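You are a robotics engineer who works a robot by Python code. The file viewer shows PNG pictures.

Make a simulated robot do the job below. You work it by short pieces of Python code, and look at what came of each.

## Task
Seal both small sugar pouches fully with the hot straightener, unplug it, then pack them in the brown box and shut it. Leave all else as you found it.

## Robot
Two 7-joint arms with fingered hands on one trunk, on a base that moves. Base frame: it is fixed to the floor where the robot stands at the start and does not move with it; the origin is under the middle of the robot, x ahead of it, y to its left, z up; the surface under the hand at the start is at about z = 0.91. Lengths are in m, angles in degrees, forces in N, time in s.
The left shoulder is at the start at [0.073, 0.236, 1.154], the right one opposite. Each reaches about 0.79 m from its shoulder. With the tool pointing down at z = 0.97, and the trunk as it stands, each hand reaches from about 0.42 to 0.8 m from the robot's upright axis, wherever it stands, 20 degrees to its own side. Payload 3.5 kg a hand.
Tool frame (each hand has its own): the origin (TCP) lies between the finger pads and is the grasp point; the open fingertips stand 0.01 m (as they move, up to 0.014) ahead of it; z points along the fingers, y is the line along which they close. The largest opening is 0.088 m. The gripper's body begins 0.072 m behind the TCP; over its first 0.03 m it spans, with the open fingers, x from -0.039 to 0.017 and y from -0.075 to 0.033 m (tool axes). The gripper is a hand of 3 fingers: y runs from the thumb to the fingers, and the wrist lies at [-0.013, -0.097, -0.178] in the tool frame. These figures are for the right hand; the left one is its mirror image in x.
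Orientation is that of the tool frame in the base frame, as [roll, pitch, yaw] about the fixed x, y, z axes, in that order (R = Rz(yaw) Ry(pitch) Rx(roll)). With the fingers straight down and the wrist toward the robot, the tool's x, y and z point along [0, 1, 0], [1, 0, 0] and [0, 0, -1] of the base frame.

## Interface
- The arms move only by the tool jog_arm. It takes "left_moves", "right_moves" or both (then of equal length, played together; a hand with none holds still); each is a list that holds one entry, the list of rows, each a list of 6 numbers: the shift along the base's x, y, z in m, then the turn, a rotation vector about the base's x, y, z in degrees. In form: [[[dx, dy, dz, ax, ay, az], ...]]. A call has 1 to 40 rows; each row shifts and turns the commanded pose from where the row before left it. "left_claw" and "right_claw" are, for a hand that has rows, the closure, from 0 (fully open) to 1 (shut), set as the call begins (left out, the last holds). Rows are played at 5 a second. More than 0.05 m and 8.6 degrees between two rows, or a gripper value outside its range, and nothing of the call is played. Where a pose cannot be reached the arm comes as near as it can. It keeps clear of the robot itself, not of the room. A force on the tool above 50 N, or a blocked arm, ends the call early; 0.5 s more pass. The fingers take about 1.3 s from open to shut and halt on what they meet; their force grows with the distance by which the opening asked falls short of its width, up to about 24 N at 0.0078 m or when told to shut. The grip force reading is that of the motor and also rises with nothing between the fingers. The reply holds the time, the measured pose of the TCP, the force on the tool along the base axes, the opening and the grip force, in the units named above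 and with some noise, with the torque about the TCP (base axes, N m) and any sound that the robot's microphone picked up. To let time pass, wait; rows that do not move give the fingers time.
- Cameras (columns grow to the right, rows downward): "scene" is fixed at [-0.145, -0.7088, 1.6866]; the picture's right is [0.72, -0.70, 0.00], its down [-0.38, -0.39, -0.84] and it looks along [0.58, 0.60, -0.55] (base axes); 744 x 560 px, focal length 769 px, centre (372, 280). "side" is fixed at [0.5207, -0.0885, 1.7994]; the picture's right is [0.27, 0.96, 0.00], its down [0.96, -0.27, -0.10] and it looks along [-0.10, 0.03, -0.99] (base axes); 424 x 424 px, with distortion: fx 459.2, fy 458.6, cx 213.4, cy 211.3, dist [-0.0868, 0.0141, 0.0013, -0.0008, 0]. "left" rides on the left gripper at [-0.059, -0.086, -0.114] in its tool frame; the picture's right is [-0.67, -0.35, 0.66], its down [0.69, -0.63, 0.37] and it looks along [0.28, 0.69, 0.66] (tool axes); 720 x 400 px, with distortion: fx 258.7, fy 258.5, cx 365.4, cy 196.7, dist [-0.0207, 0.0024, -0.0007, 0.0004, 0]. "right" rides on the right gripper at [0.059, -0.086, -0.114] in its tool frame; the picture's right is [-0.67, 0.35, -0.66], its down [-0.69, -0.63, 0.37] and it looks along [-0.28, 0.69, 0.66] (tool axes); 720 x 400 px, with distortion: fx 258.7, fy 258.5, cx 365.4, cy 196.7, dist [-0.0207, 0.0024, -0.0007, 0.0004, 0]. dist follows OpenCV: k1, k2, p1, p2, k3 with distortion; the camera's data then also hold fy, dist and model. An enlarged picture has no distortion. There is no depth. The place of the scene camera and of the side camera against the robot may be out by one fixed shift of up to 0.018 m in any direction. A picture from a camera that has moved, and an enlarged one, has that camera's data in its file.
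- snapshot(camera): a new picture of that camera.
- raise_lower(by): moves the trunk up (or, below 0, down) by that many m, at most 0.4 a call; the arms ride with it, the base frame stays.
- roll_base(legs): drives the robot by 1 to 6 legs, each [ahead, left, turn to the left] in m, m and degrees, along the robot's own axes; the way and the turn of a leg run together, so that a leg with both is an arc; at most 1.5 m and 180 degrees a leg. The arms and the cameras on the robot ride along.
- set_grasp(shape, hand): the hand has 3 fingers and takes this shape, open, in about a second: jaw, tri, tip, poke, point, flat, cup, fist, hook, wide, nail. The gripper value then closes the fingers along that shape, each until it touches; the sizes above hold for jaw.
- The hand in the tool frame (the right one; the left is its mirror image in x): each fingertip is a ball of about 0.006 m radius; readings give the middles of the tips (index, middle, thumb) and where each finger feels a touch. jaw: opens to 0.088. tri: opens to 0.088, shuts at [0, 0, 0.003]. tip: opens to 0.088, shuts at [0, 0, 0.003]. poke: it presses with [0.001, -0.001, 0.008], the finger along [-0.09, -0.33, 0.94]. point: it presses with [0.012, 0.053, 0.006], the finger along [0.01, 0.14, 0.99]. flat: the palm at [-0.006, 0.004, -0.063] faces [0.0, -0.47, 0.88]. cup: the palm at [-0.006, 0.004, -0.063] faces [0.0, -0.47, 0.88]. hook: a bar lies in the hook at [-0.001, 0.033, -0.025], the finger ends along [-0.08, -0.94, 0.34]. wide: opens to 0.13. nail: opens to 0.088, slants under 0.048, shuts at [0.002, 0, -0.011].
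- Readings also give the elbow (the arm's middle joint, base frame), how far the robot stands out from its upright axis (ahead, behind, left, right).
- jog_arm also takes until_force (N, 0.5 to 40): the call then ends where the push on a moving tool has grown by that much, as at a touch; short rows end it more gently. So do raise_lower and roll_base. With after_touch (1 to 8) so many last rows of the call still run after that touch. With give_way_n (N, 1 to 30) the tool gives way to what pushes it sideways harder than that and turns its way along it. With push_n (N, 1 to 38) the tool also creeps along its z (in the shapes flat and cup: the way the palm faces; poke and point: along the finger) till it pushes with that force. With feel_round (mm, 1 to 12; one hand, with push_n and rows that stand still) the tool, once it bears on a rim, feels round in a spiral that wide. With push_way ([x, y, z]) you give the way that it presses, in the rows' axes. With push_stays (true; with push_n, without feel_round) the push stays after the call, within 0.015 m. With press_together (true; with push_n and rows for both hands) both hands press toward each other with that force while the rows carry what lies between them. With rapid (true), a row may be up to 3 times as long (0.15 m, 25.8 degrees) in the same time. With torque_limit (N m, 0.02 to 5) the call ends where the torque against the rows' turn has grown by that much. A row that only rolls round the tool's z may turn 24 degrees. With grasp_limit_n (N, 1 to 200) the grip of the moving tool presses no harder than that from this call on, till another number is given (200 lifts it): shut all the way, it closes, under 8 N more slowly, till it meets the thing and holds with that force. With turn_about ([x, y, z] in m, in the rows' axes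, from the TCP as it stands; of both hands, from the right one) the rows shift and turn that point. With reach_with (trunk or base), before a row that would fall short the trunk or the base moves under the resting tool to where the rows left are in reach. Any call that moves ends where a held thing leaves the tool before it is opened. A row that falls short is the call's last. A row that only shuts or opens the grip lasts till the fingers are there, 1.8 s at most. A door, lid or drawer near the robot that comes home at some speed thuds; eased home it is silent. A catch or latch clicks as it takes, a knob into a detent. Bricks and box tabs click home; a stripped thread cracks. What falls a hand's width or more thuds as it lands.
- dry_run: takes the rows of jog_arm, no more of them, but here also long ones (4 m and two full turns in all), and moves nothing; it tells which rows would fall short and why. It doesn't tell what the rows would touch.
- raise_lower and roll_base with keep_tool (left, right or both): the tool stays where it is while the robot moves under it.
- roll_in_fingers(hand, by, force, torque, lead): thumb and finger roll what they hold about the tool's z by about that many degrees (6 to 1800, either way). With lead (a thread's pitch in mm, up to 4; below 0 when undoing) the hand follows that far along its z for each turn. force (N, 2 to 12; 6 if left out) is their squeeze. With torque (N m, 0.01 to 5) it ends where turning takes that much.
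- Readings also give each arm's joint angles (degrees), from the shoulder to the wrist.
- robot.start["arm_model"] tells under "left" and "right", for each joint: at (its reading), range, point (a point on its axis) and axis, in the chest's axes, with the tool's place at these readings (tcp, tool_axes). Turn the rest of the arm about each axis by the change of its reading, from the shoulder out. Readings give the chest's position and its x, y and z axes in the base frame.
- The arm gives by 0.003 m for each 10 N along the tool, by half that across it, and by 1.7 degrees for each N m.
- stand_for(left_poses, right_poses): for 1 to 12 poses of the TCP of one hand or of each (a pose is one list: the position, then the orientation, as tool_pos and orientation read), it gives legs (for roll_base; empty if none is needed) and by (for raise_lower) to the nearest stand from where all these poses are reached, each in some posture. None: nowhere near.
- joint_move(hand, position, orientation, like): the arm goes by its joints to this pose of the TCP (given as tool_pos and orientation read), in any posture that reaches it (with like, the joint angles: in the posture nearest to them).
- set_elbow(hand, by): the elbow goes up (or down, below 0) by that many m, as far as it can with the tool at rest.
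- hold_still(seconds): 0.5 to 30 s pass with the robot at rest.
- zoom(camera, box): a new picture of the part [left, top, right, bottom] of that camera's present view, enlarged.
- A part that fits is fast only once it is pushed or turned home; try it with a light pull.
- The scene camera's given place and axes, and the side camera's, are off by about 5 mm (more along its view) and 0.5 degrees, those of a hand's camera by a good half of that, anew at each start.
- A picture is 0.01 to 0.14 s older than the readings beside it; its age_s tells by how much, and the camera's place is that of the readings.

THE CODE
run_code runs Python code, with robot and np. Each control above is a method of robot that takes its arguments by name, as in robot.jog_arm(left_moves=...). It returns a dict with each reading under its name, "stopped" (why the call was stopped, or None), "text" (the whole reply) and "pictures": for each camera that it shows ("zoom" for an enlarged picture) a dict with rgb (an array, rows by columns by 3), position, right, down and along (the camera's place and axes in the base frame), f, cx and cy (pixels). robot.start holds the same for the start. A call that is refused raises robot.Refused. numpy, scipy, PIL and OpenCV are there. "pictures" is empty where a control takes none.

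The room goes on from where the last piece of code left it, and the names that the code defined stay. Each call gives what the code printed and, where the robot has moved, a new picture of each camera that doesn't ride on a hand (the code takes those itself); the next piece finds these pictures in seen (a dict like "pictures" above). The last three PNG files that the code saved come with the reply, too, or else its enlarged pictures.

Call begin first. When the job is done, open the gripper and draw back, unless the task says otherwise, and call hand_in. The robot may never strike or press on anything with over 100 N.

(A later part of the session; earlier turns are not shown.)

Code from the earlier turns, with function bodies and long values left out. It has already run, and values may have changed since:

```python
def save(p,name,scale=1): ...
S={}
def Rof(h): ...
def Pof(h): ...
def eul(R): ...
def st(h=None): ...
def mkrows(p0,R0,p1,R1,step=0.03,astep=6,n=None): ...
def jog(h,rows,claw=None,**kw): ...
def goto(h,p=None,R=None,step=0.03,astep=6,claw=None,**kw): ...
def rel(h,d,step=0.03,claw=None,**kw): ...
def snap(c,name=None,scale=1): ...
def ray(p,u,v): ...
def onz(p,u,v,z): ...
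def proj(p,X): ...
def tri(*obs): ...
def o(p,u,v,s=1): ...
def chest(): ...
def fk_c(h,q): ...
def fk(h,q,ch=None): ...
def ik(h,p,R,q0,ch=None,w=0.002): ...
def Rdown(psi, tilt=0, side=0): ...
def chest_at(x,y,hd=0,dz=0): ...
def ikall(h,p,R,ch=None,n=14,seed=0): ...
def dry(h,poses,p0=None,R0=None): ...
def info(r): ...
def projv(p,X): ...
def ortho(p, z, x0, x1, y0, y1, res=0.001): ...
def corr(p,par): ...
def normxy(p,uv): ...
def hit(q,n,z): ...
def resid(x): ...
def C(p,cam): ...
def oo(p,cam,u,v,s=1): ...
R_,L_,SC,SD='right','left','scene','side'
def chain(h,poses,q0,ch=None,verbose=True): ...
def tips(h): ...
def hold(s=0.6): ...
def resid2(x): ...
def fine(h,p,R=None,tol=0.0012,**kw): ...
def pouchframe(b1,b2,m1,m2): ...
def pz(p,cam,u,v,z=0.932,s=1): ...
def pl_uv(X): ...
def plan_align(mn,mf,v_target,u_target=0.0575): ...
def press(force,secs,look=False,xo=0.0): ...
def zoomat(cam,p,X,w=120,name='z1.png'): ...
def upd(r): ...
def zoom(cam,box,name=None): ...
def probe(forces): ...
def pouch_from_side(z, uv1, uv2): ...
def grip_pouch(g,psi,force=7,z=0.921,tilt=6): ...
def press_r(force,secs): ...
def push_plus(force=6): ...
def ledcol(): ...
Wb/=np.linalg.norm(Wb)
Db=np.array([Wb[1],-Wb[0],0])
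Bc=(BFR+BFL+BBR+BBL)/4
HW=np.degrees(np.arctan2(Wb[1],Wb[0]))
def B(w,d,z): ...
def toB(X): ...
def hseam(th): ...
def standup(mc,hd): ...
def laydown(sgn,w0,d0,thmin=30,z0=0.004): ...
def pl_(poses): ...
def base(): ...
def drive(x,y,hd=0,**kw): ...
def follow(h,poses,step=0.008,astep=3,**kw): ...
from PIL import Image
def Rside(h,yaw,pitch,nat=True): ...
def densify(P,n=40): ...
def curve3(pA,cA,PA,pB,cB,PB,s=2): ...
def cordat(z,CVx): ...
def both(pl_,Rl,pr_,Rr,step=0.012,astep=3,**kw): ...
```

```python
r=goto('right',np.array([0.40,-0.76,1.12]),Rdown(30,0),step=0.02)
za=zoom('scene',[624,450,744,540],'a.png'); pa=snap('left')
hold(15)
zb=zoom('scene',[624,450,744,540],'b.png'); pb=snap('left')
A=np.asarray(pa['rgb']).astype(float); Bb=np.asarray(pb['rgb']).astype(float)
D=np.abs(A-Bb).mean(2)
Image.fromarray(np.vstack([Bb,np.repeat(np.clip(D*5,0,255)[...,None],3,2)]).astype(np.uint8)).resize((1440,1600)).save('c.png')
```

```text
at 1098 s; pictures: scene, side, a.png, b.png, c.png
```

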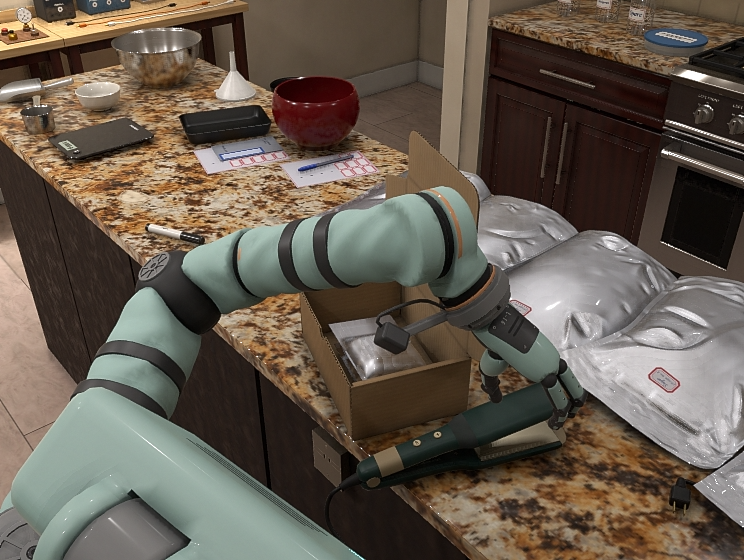

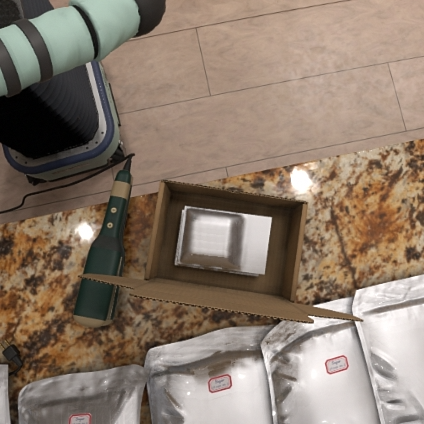

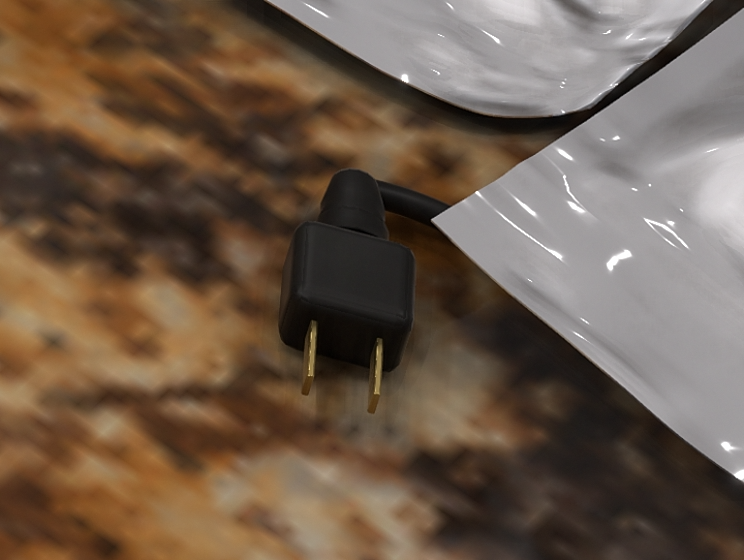

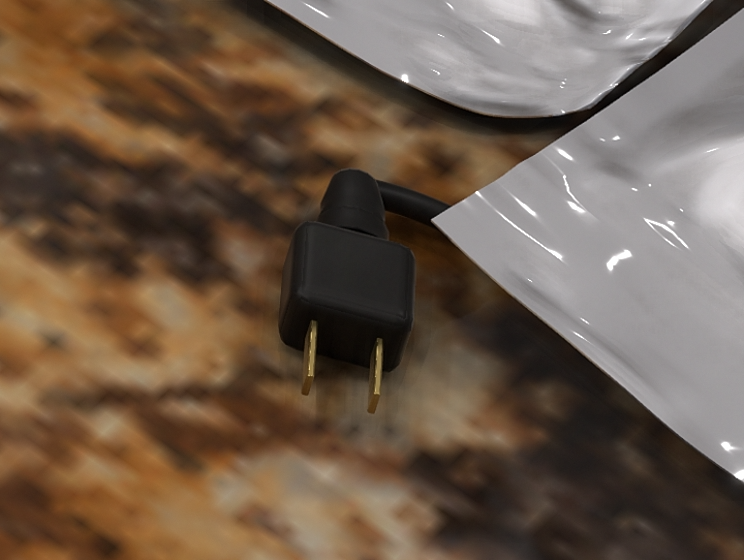

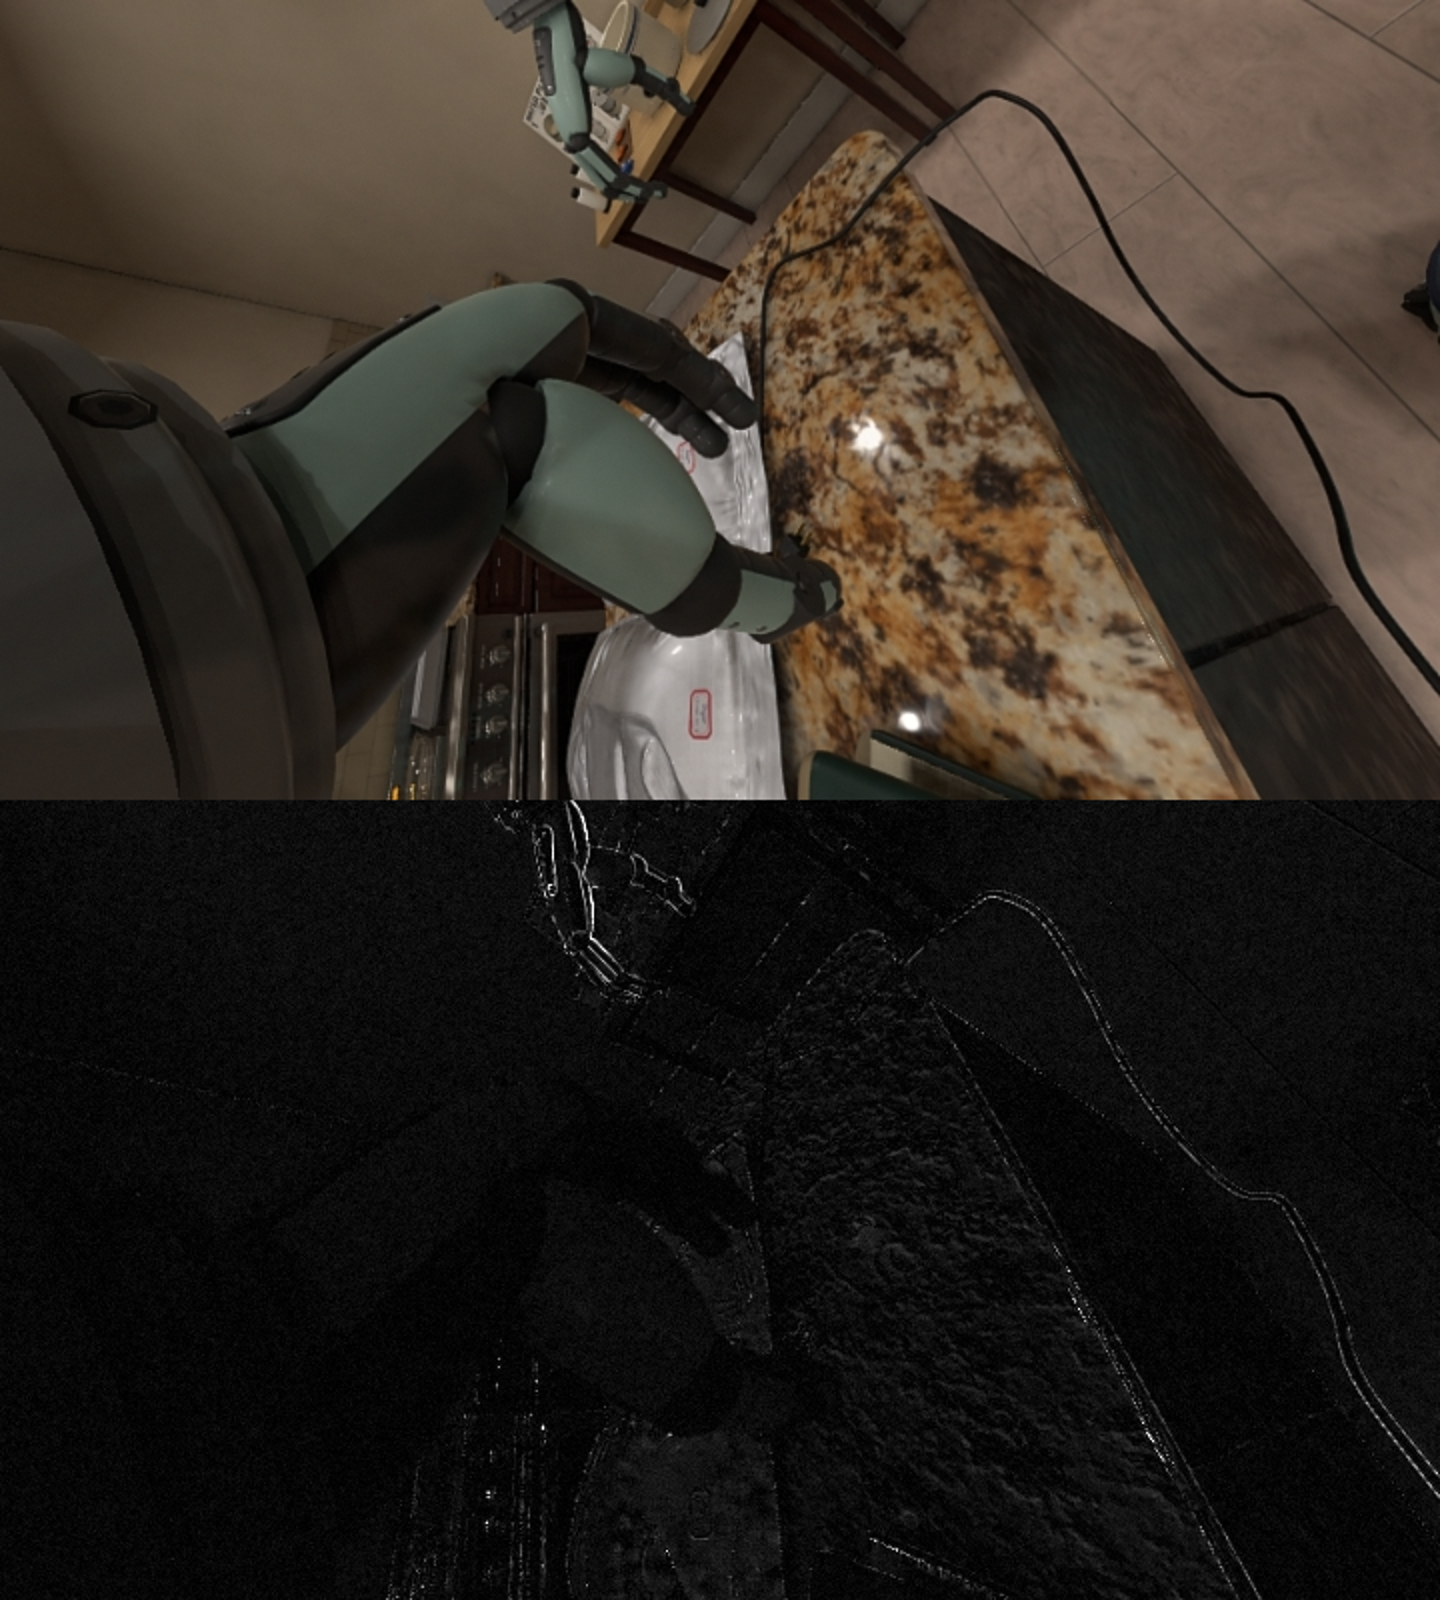

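```python
r=goto('right',np.array([0.33,-0.80,1.17]),Rdown(15,0),step=0.03)
drive(-0.33,-0.50,0)
r=goto('left',np.array([0.14,-0.22,1.17]),Rdown(-15,0),step=0.03); st()
drive(-0.30,0.30,0); drive(-0.14,0.228,-24.2); st()
pl=snap('left','a.png',2); pr=snap('right','b.png',2)
```

```text
base [-0.3312, -0.4976, -0.3]
left pos [0.1406, -0.2188, 1.1691] ori [-180.0, 0.0, 74.9] F [0.4, 0.9, 0.7] T [0.02, -0.03, 0.0] gap 0.0466 gf 0.1 j [94.4, 94.2, -55.7, 115.3, 122.2, -88.9, 60.0] elb [-0.1495, 0.0084, 1.2564]
right pos [0.1581, -0.8004, 1.169] ori [179.9, 0.1, 104.5] F [-0.2, -0.9, -0.7] T [0.02, -0.01, -0.02] gap 0.0511 gf 0.1 j [69.5, 81.8, -21.9, 107.8, 121.8, -108.9, 62.9] elb [-0.117, -0.9969, 1.1928]
t 1104.7 stopped None
base [-0.3013, 0.2953, 0.3]
base [-0.1664, 0.1993, -23.8]
left pos [0.3782, 0.259, 1.1681] ori [-180.0, 0.0, 51.3] F [-0.1, 0.4, -0.1] T [0.02, -0.01, -0.02] gap 0.0466 gf 0.1 j [94.5, 94.2, -55.7, 115.4, 122.3, -89.0, 60.2] elb [0.2018, 0.5834, 1.2574]
right pos [0.1623, -0.2802, 1.1702] ori [179.9, 0.2, 80.9] F [-0.4, 0.5, 0.8] T [0.0, -0.01, 0.01] gap 0.0511 gf 0.1 j [69.5, 81.9, -21.9, 107.9, 121.8, -108.9, 62.9] elb [-0.1684, -0.3479, 1.1914]
t 1111.7 stopped None
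at 1112 s; pictures: scene, side, a.png, b.png
```

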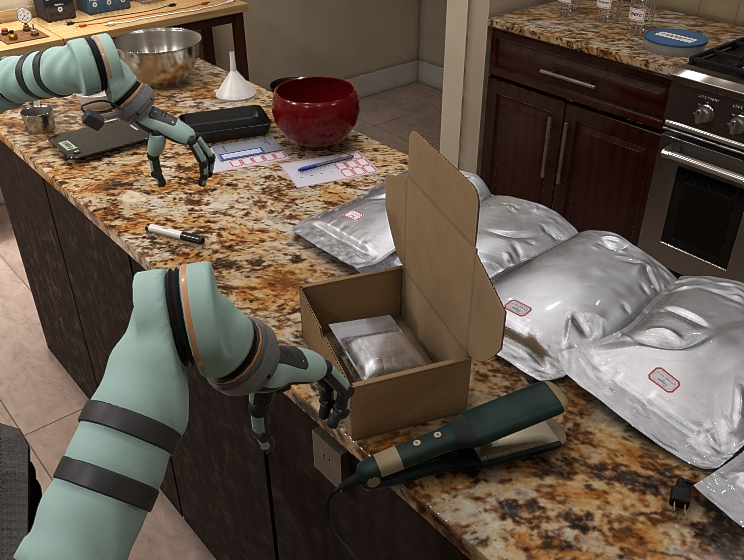

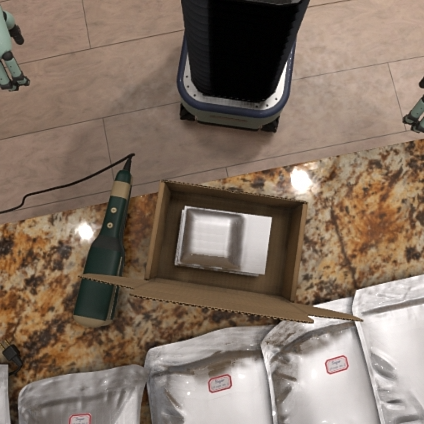

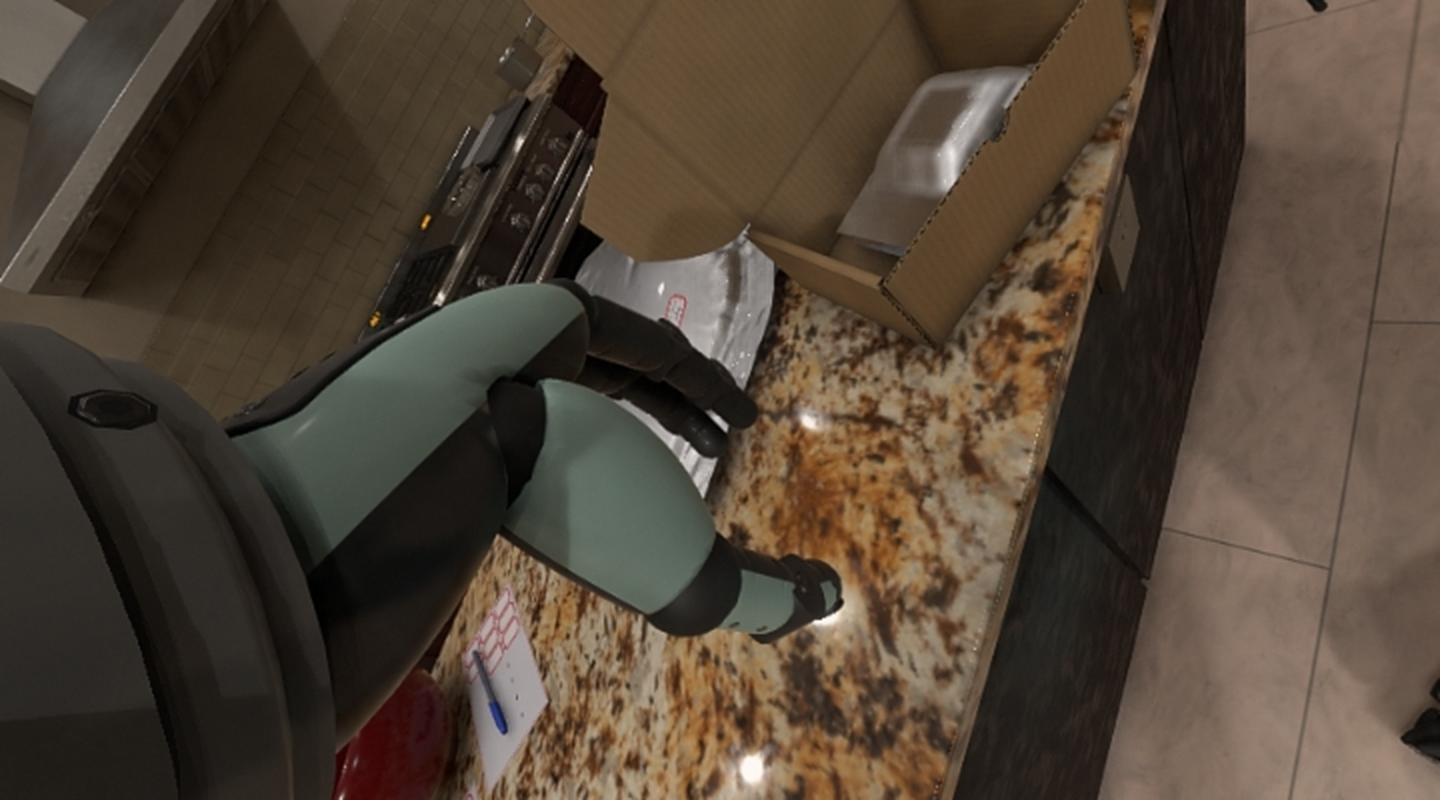

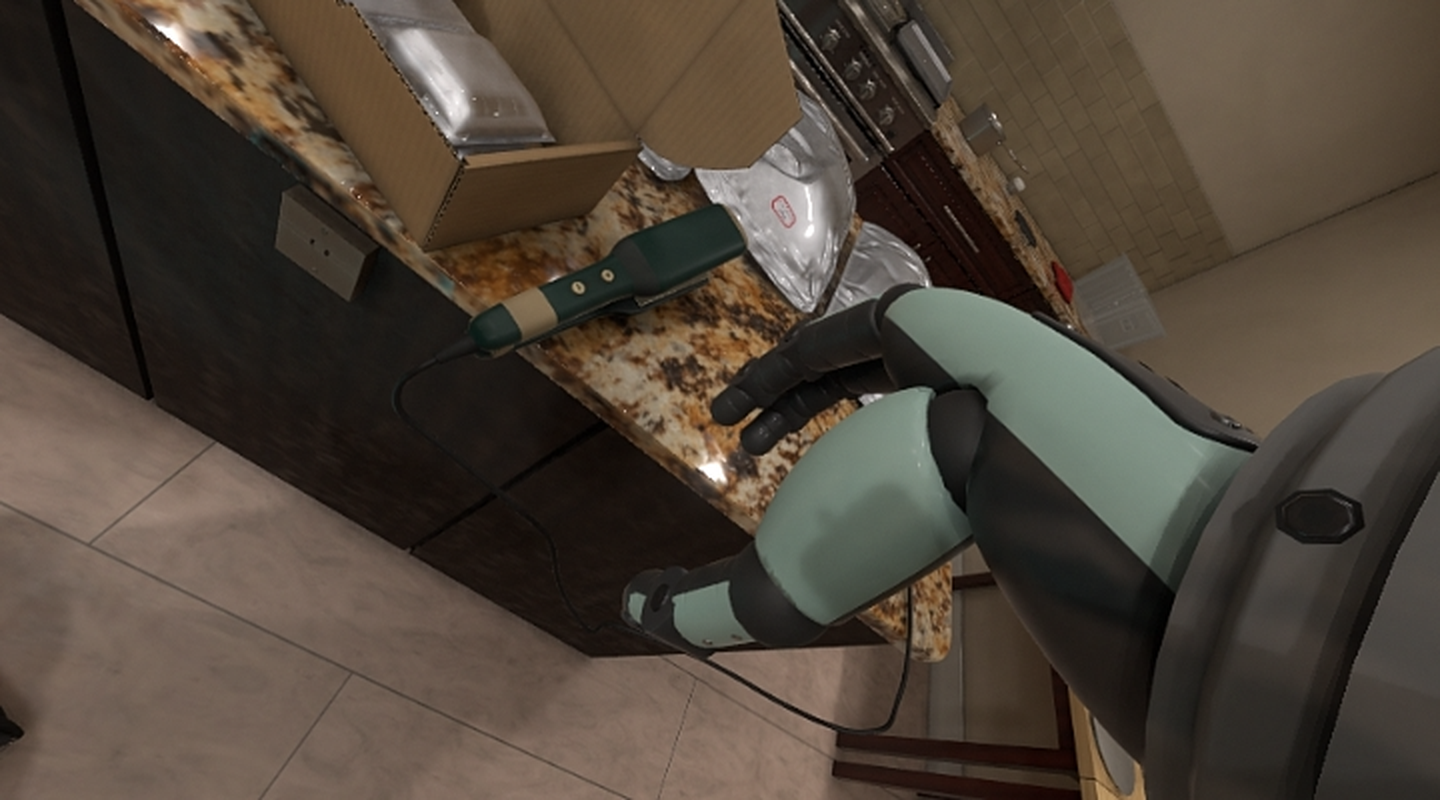

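```python
def ond(p,cam,u,v,d=0.088,s=1):
    o,dr=ray(C(p,cam),(u+.5)/s,(v+.5)/s); t=(d-(o-Bc)@Db)/(dr@Db); return toB(o+t*dr)
for u,v in [(607,90),(583,222),(610,247),(640,260),(680,259),(720,247),(748,228)]: print('L',np.round(ond(pl,L_,u,v,s=2),3))
for u,v in [(779,8),(801,120),(745,168),(700,168),(675,163),(650,150),(638,138)]: print('R',np.round(ond(pr,R_,u,v,s=2),3))
zs=zoom('side',[70,150,370,400],'a.png'); zc=zoom('scene',[290,110,550,450],'b.png')
```

```text
L [0.117 0.088 0.265]
L [0.205 0.088 0.229]
L [0.209 0.088 0.2  ]
L [0.204 0.088 0.172]
L [0.183 0.088 0.141]
L [0.152 0.088 0.114]
L [0.122 0.088 0.1  ]
R [-0.14   0.088  0.257]
R [-0.206  0.088  0.23 ]
R [-0.203  0.088  0.172]
R [-0.177  0.088  0.137]
R [-0.159  0.088  0.119]
R [-0.135  0.088  0.105]
R [-0.119  0.088  0.101]
at 1112 s; pictures: a.png, b.png
```

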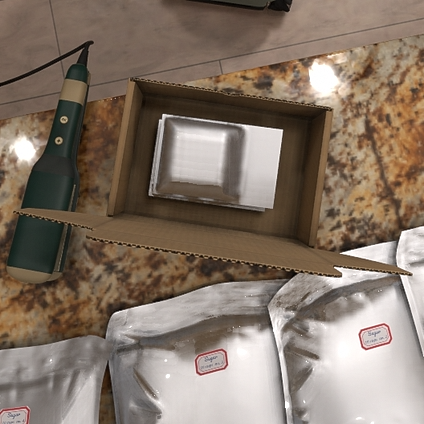

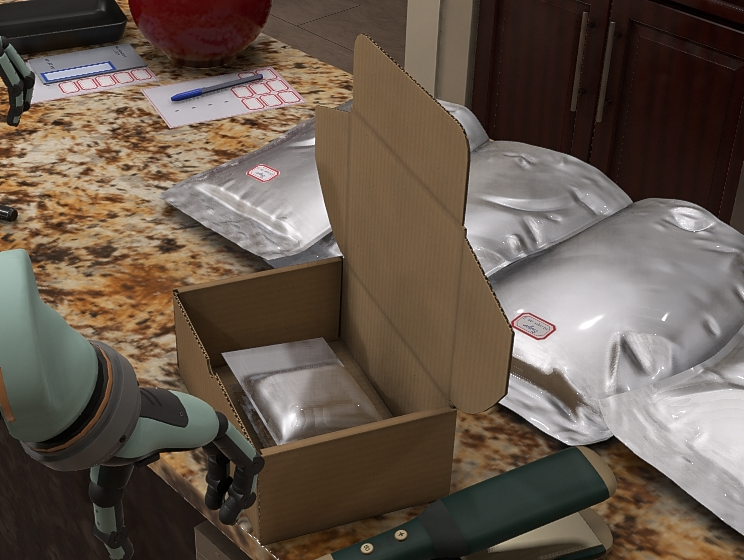

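```python
Hc=B(0,0.087,0); bb=Hc-0.57*Db
drive(bb[0],bb[1],-24.2); st()
RPR=Rdown(HW,35); RPL=Rdown(HW-180,35)
def flp(sg,phi,rad=0.062,r=0.105,al=0):
    # point in lid frame: sg=-1 right, +1 left; phi fold angle; al lid angle forward
    w=sg*(0.118+rad*np.cos(np.radians(phi))); n=rad*np.sin(np.radians(phi))
    a=np.radians(al)
    return B(w,0.088-r*np.sin(a)-n*np.cos(a),0.10+r*np.cos(a)-n*np.sin(a))
pre=[(B(-0.26,0.0,0.26),RPR),(B(-0.25,0.118,0.215),RPR),(flp(-1,-26,0.068),RPR)]
dry('right',pre+[(flp(-1,f),RPR) for f in (0,30,60,85)])
```

```text
base [0.0545, 0.138, -24.3]
left pos [0.6001, 0.1957, 1.1678] ori [-179.8, 0.1, 50.9] F [-0.3, -0.3, 0.3] T [0.02, 0.0, 0.02] gap 0.0466 gf 0.0 j [94.4, 94.1, -55.7, 115.3, 122.2, -89.0, 60.1] elb [0.4252, 0.5221, 1.2557]
right pos [0.3804, -0.3419, 1.1683] ori [-179.9, 0.1, 80.5] F [0.0, 0.2, 0.4] T [-0.03, -0.01, -0.02] gap 0.0511 gf 0.1 j [69.6, 81.7, -22.0, 107.8, 121.8, -109.0, 62.8] elb [0.048, -0.408, 1.1908]
t 1113.9 stopped None
13 every row is in reach
right fingertips at the last pose, as now bent (base frame): [[0.471, -0.152, 1.133], [0.484, -0.157, 1.132], [0.453, -0.203, 1.096]]
at 1114 s; pictures: scene, side
```

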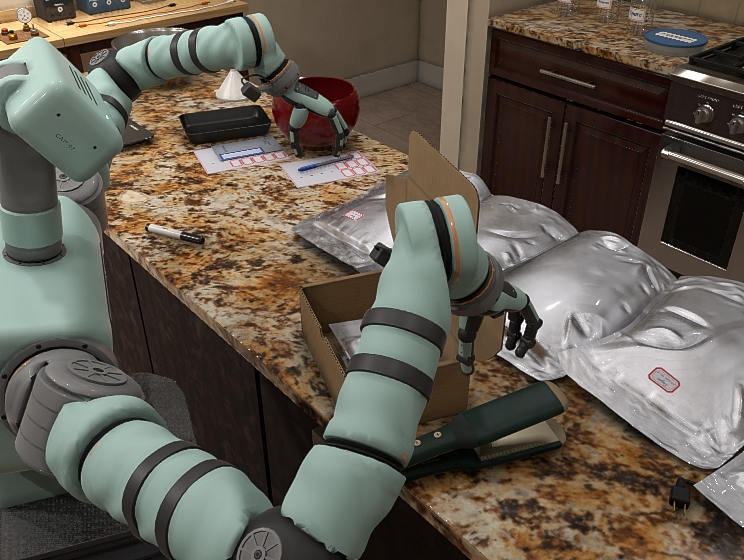

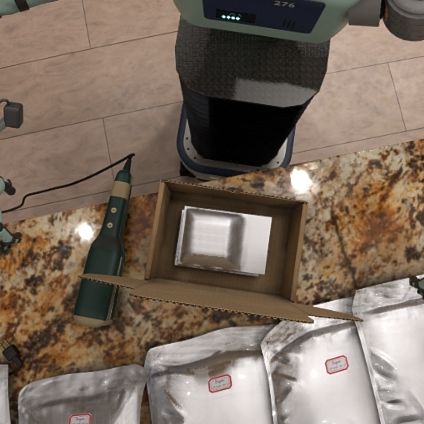

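```python
r=goto('right',B(-0.28,0.0,0.25),RPR,claw=0.97)
r=follow('right',pre[1:],step=0.02); hold(0.5); st('right')
for f in (-10,5,20,35):
    r=follow('right',[(flp(-1,f),RPR)],step=0.005); hold(0.5); F=np.array(S['right_wrist_force']); print(f,np.round([F@Wb,F@Db,F[2]],2),S['right_torque'])
zs=zoom('side',[70,150,370,400],'a.png'); pr=snap('right','b.png',2)
```

```text
>> 1117.2 right hand out of reach, approached as far as the arm can: row 14 (row 14: joint 5 at its end (1 is at the shoulder); short by 0.002 m and 3.0 degrees)
right pos [0.5271, -0.2682, 1.1148] ori [145.0, -0.2, 155.9] F [0.8, 0.2, 0.0] T [0.03, 0.0, 0.01] gap 0.0017 gf 0.0 j [72.5, 30.3, 10.1, 53.2, 141.0, -131.9, -12.4] elb [0.2447, -0.3029, 1.0819]
t 1120.4 stopped None
-10 [-0.2   0.53  0.3 ] [0.01, 0.03, 0.03]
5 [-1.22  1.43  0.6 ] [-0.01, -0.02, 0.01]
20 [-1.42  1.96 -0.3 ] [-0.03, 0.01, -0.02]
35 [-1.15  1.83  0.6 ] [0.01, -0.02, -0.03]
at 1128 s; pictures: scene, side, a.png, b.png
```

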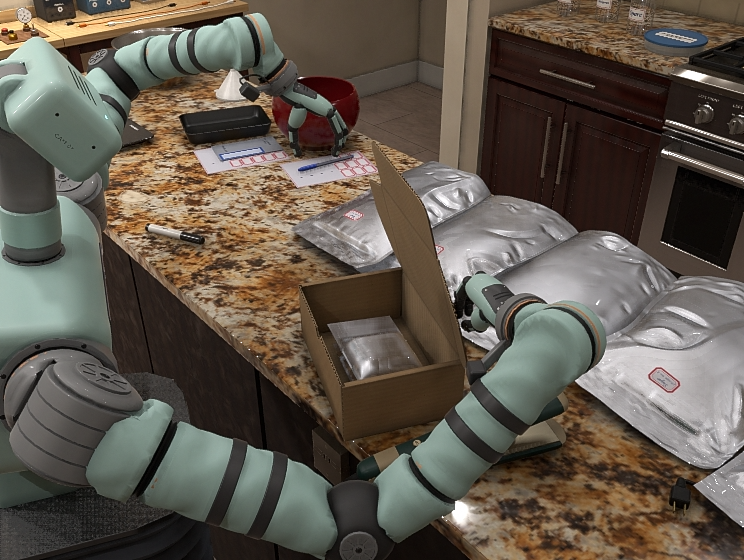

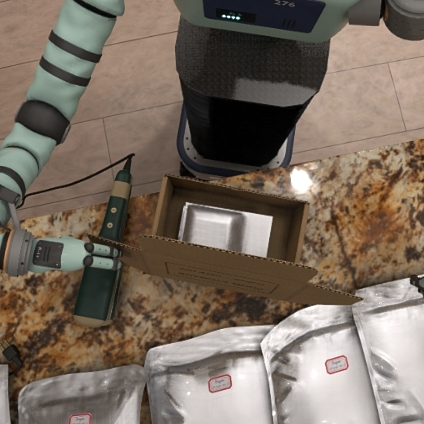

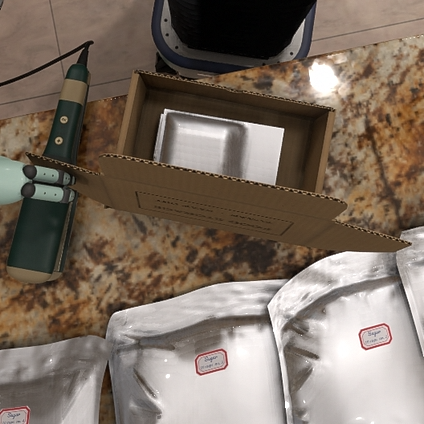

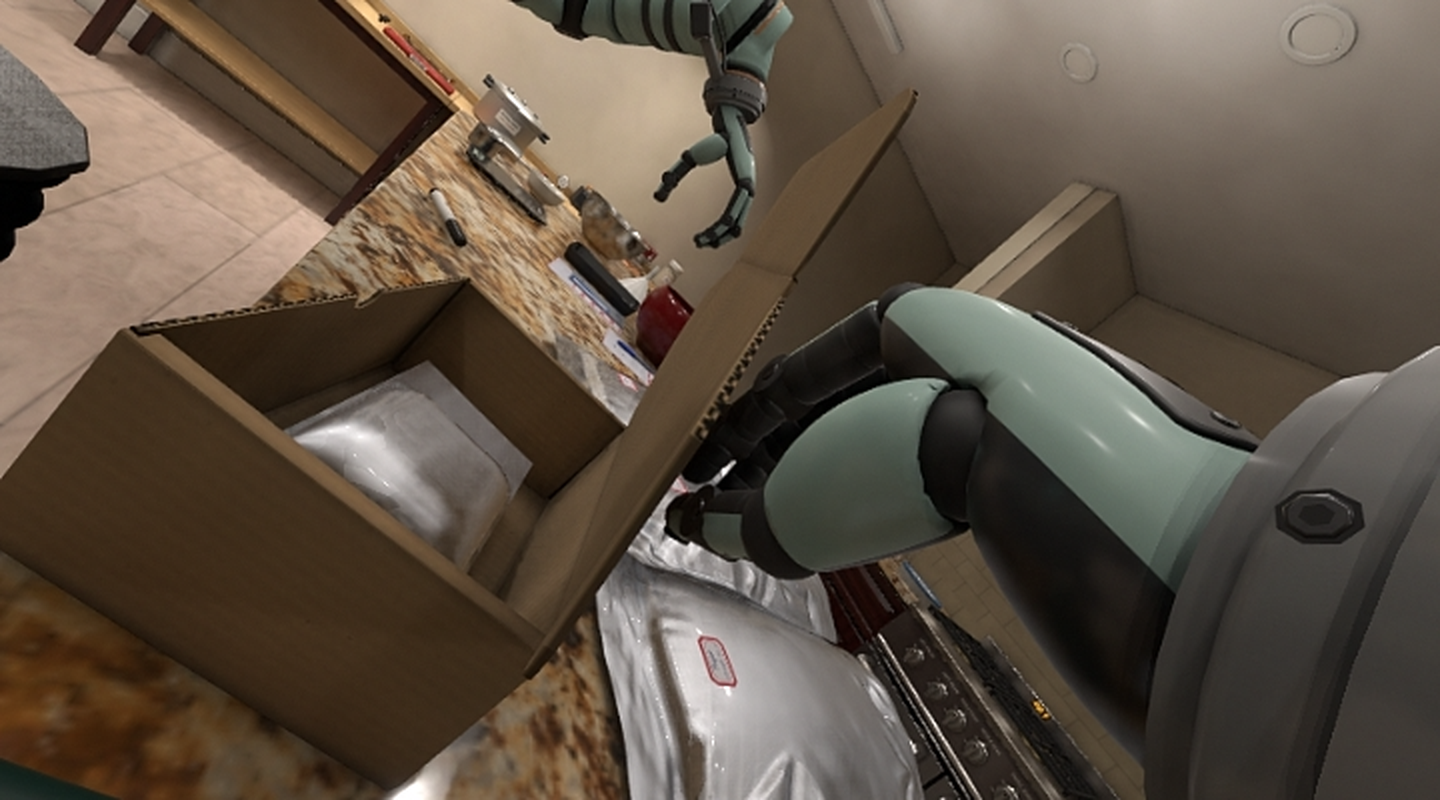

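```python
for f in (15,-5,-24):
    r=follow('right',[(flp(-1,f,0.066),RPR)],step=0.005)
hold(1.5); st('right')
zs=zoom('side',[70,150,370,400],'a.png'); pr=snap('right','b.png',2);  zc=zoom('scene',[290,110,550,450],'c.png')
```

```text
right pos [0.5233, -0.2672, 1.1146] ori [144.9, 0.1, 156.0] F [-0.3, -1.2, 0.6] T [0.0, -0.03, 0.01] gap 0.0016 gf 0.1 j [71.2, 30.6, 9.2, 55.3, 141.5, -130.4, -12.7] elb [0.2391, -0.3054, 1.0742]
t 1133.7 stopped None
at 1134 s; pictures: scene, side, a.png, b.png, c.png
```

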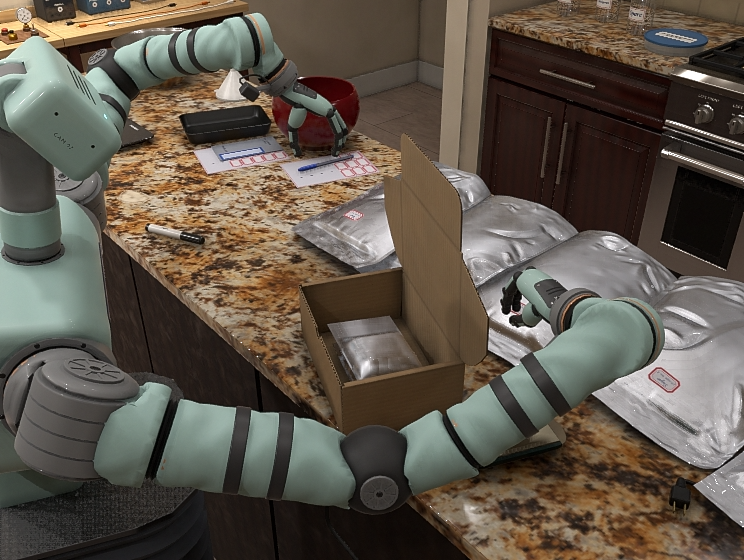

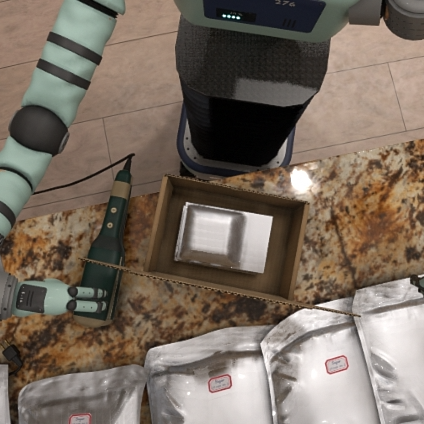

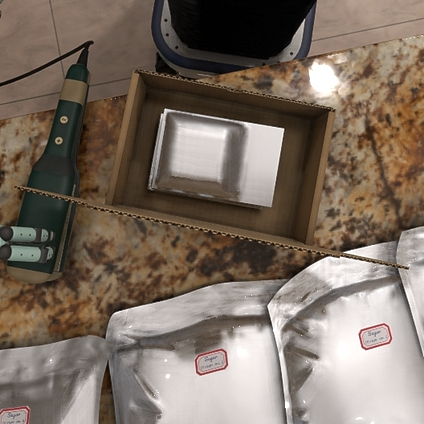

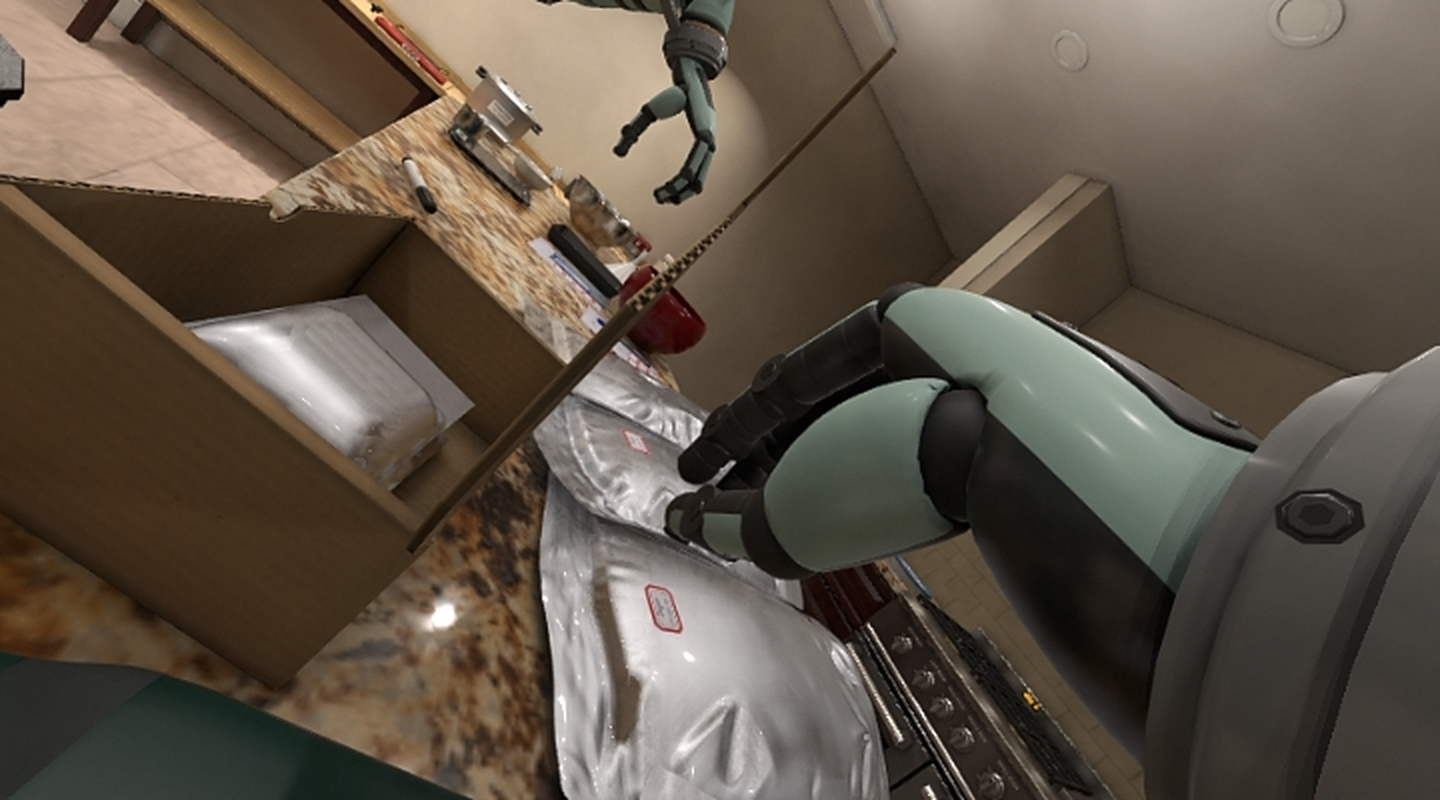

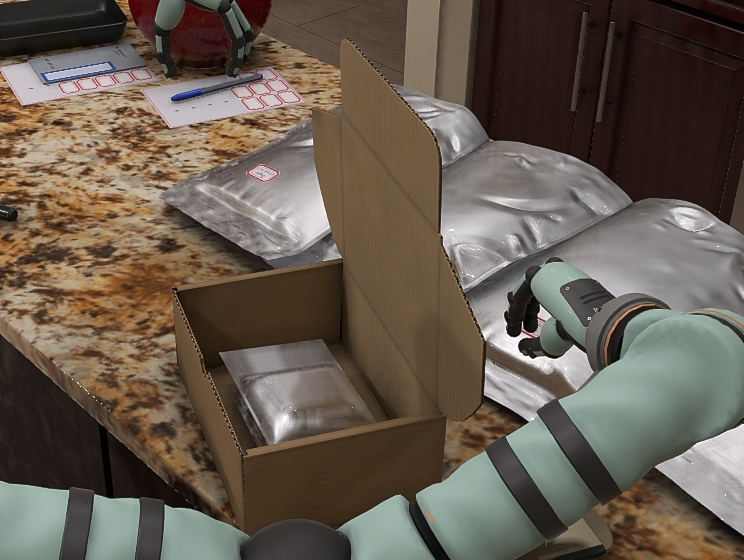

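```python
Bc0,HW0=Bc.copy(),HW
def setbox(FR,FL,BR=None,BL=None):
    global Bc,HW,Wb,Db
    v=FL-FR; HW=float(np.degrees(np.arctan2(v[1],v[0])))
    Wb=np.array([np.cos(np.radians(HW)),np.sin(np.radians(HW)),0]); Db=np.array([Wb[1],-Wb[0],0])
    Bc=(FR+FL)/2+Db*0.0865; Bc[2]=0.91
    print('width',round(float(np.linalg.norm(v)),4),'HW',round(HW,1),'Bc',np.round(Bc,4),'shift',np.round(Bc-Bc0,4))
zs=zoom('side',[130,140,330,340],'a.png')
```

```text
at 1134 s; pictures: a.png
```

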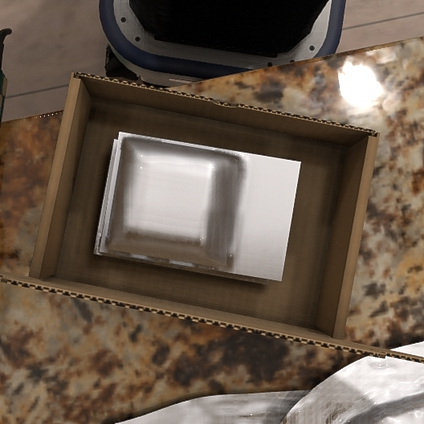

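```python
cs=[pz(zs,SD,u,v,1.01) for u,v in [(73,72),(379,132),(28,276),(346,339)]]
setbox(cs[0],cs[1]); print([np.round(toB(c),4) for c in cs])
RHL=Rdown(HW-180,0,0)
r=goto('right',B(-0.27,0.12,0.22),Rdown(HW-10,30)); st('right')
dry('left',[(B(0.15,-0.08,0.26),Rdown(HW-140)),(B(-0.05,-0.07,0.2),RHL),(B(-0.1245,-0.055,0.14),RHL),(B(-0.1245,-0.055,0.082),RHL)])
st('left')
```

```text
width 0.258 HW 63.2 Bc [ 0.4861 -0.0549  0.91  ] shift [-0.0063  0.0019  0.    ]
[array([-0.129 , -0.0865,  0.1   ]), array([ 0.129 , -0.0865,  0.1   ]), array([-0.1304,  0.0851,  0.1   ]), array([0.132 , 0.0846, 0.1   ])]
right pos [0.4717, -0.3492, 1.129] ori [150.2, 0.1, 143.1] F [0.3, 0.9, -0.6] T [0.0, -0.03, -0.01] gap 0.0016 gf 0.0 j [65.4, 41.8, 12.2, 63.8, 140.6, -129.6, -5.6] elb [0.188, -0.3461, 1.0741]
t 1135.0 stopped None
8 every row is in reach
left fingertips at the last pose, as now bent (base frame): [[0.364, -0.166, 0.99], [0.376, -0.173, 0.989], [0.395, -0.114, 0.989]]
left pos [0.5976, 0.1971, 1.1676] ori [-179.9, 0.1, 50.9] F [0.2, -0.5, 0.1] T [0.0, 0.0, 0.0] gap 0.0466 gf 0.0 j [94.3, 94.2, -55.7, 115.4, 122.1, -88.9, 60.1] elb [0.4245, 0.5227, 1.2568]
t 1135.0 stopped None
at 1135 s; pictures: scene, side
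```

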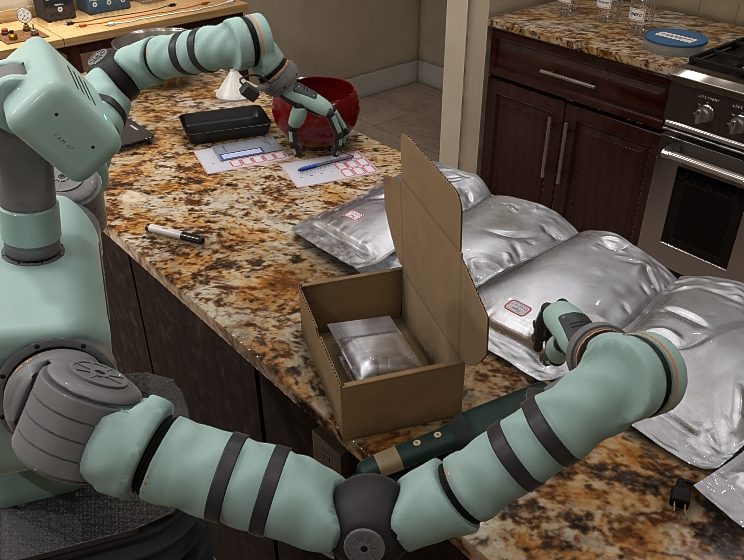

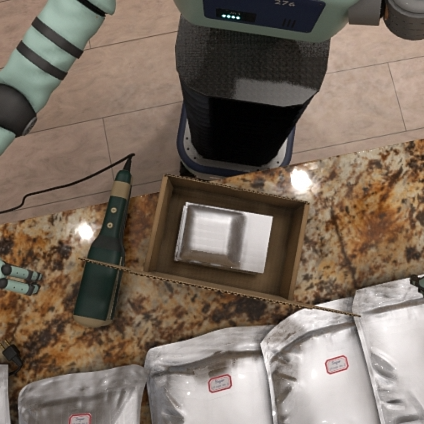

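```python
r=goto('left',B(0.15,-0.08,0.26),Rdown(HW-140),claw=0.6)
r=follow('left',[(B(-0.05,-0.07,0.2),RHL),(B(-0.1245,-0.05,0.135),RHL)],step=0.025,astep=6); hold(0.5); st('left')
pl=snap('left','b.png',2)
r=goto('left',B(-0.1245,-0.05,0.086),RHL,step=0.006,until_force=3); hold(0.5); st('left')
zs=zoom('side',[70,120,330,380],'a.png'); pl=snap('left','c.png',2)
```

```text
left pos [0.3868, -0.1447, 1.0453] ori [179.8, 0.3, -27.0] F [0.1, -0.4, 0.2] T [-0.02, 0.02, 0.04] gap 0.0352 gf 0.0 j [93.5, 27.5, -59.6, 93.4, 116.9, -77.9, 13.1] elb [0.501, 0.2126, 1.1618]
t 1141.2 stopped None
left pos [0.3831, -0.1427, 0.9949] ori [179.8, 0.3, -27.0] F [0.1, -0.6, -0.9] T [-0.06, -0.02, 0.0] gap 0.0352 gf 0.1 j [87.9, 26.4, -62.2, 95.1, 110.0, -74.2, 11.7] elb [0.5017, 0.2148, 1.1284]
t 1144.1 stopped None
at 1144 s; pictures: scene, side, b.png, a.png, c.png
```

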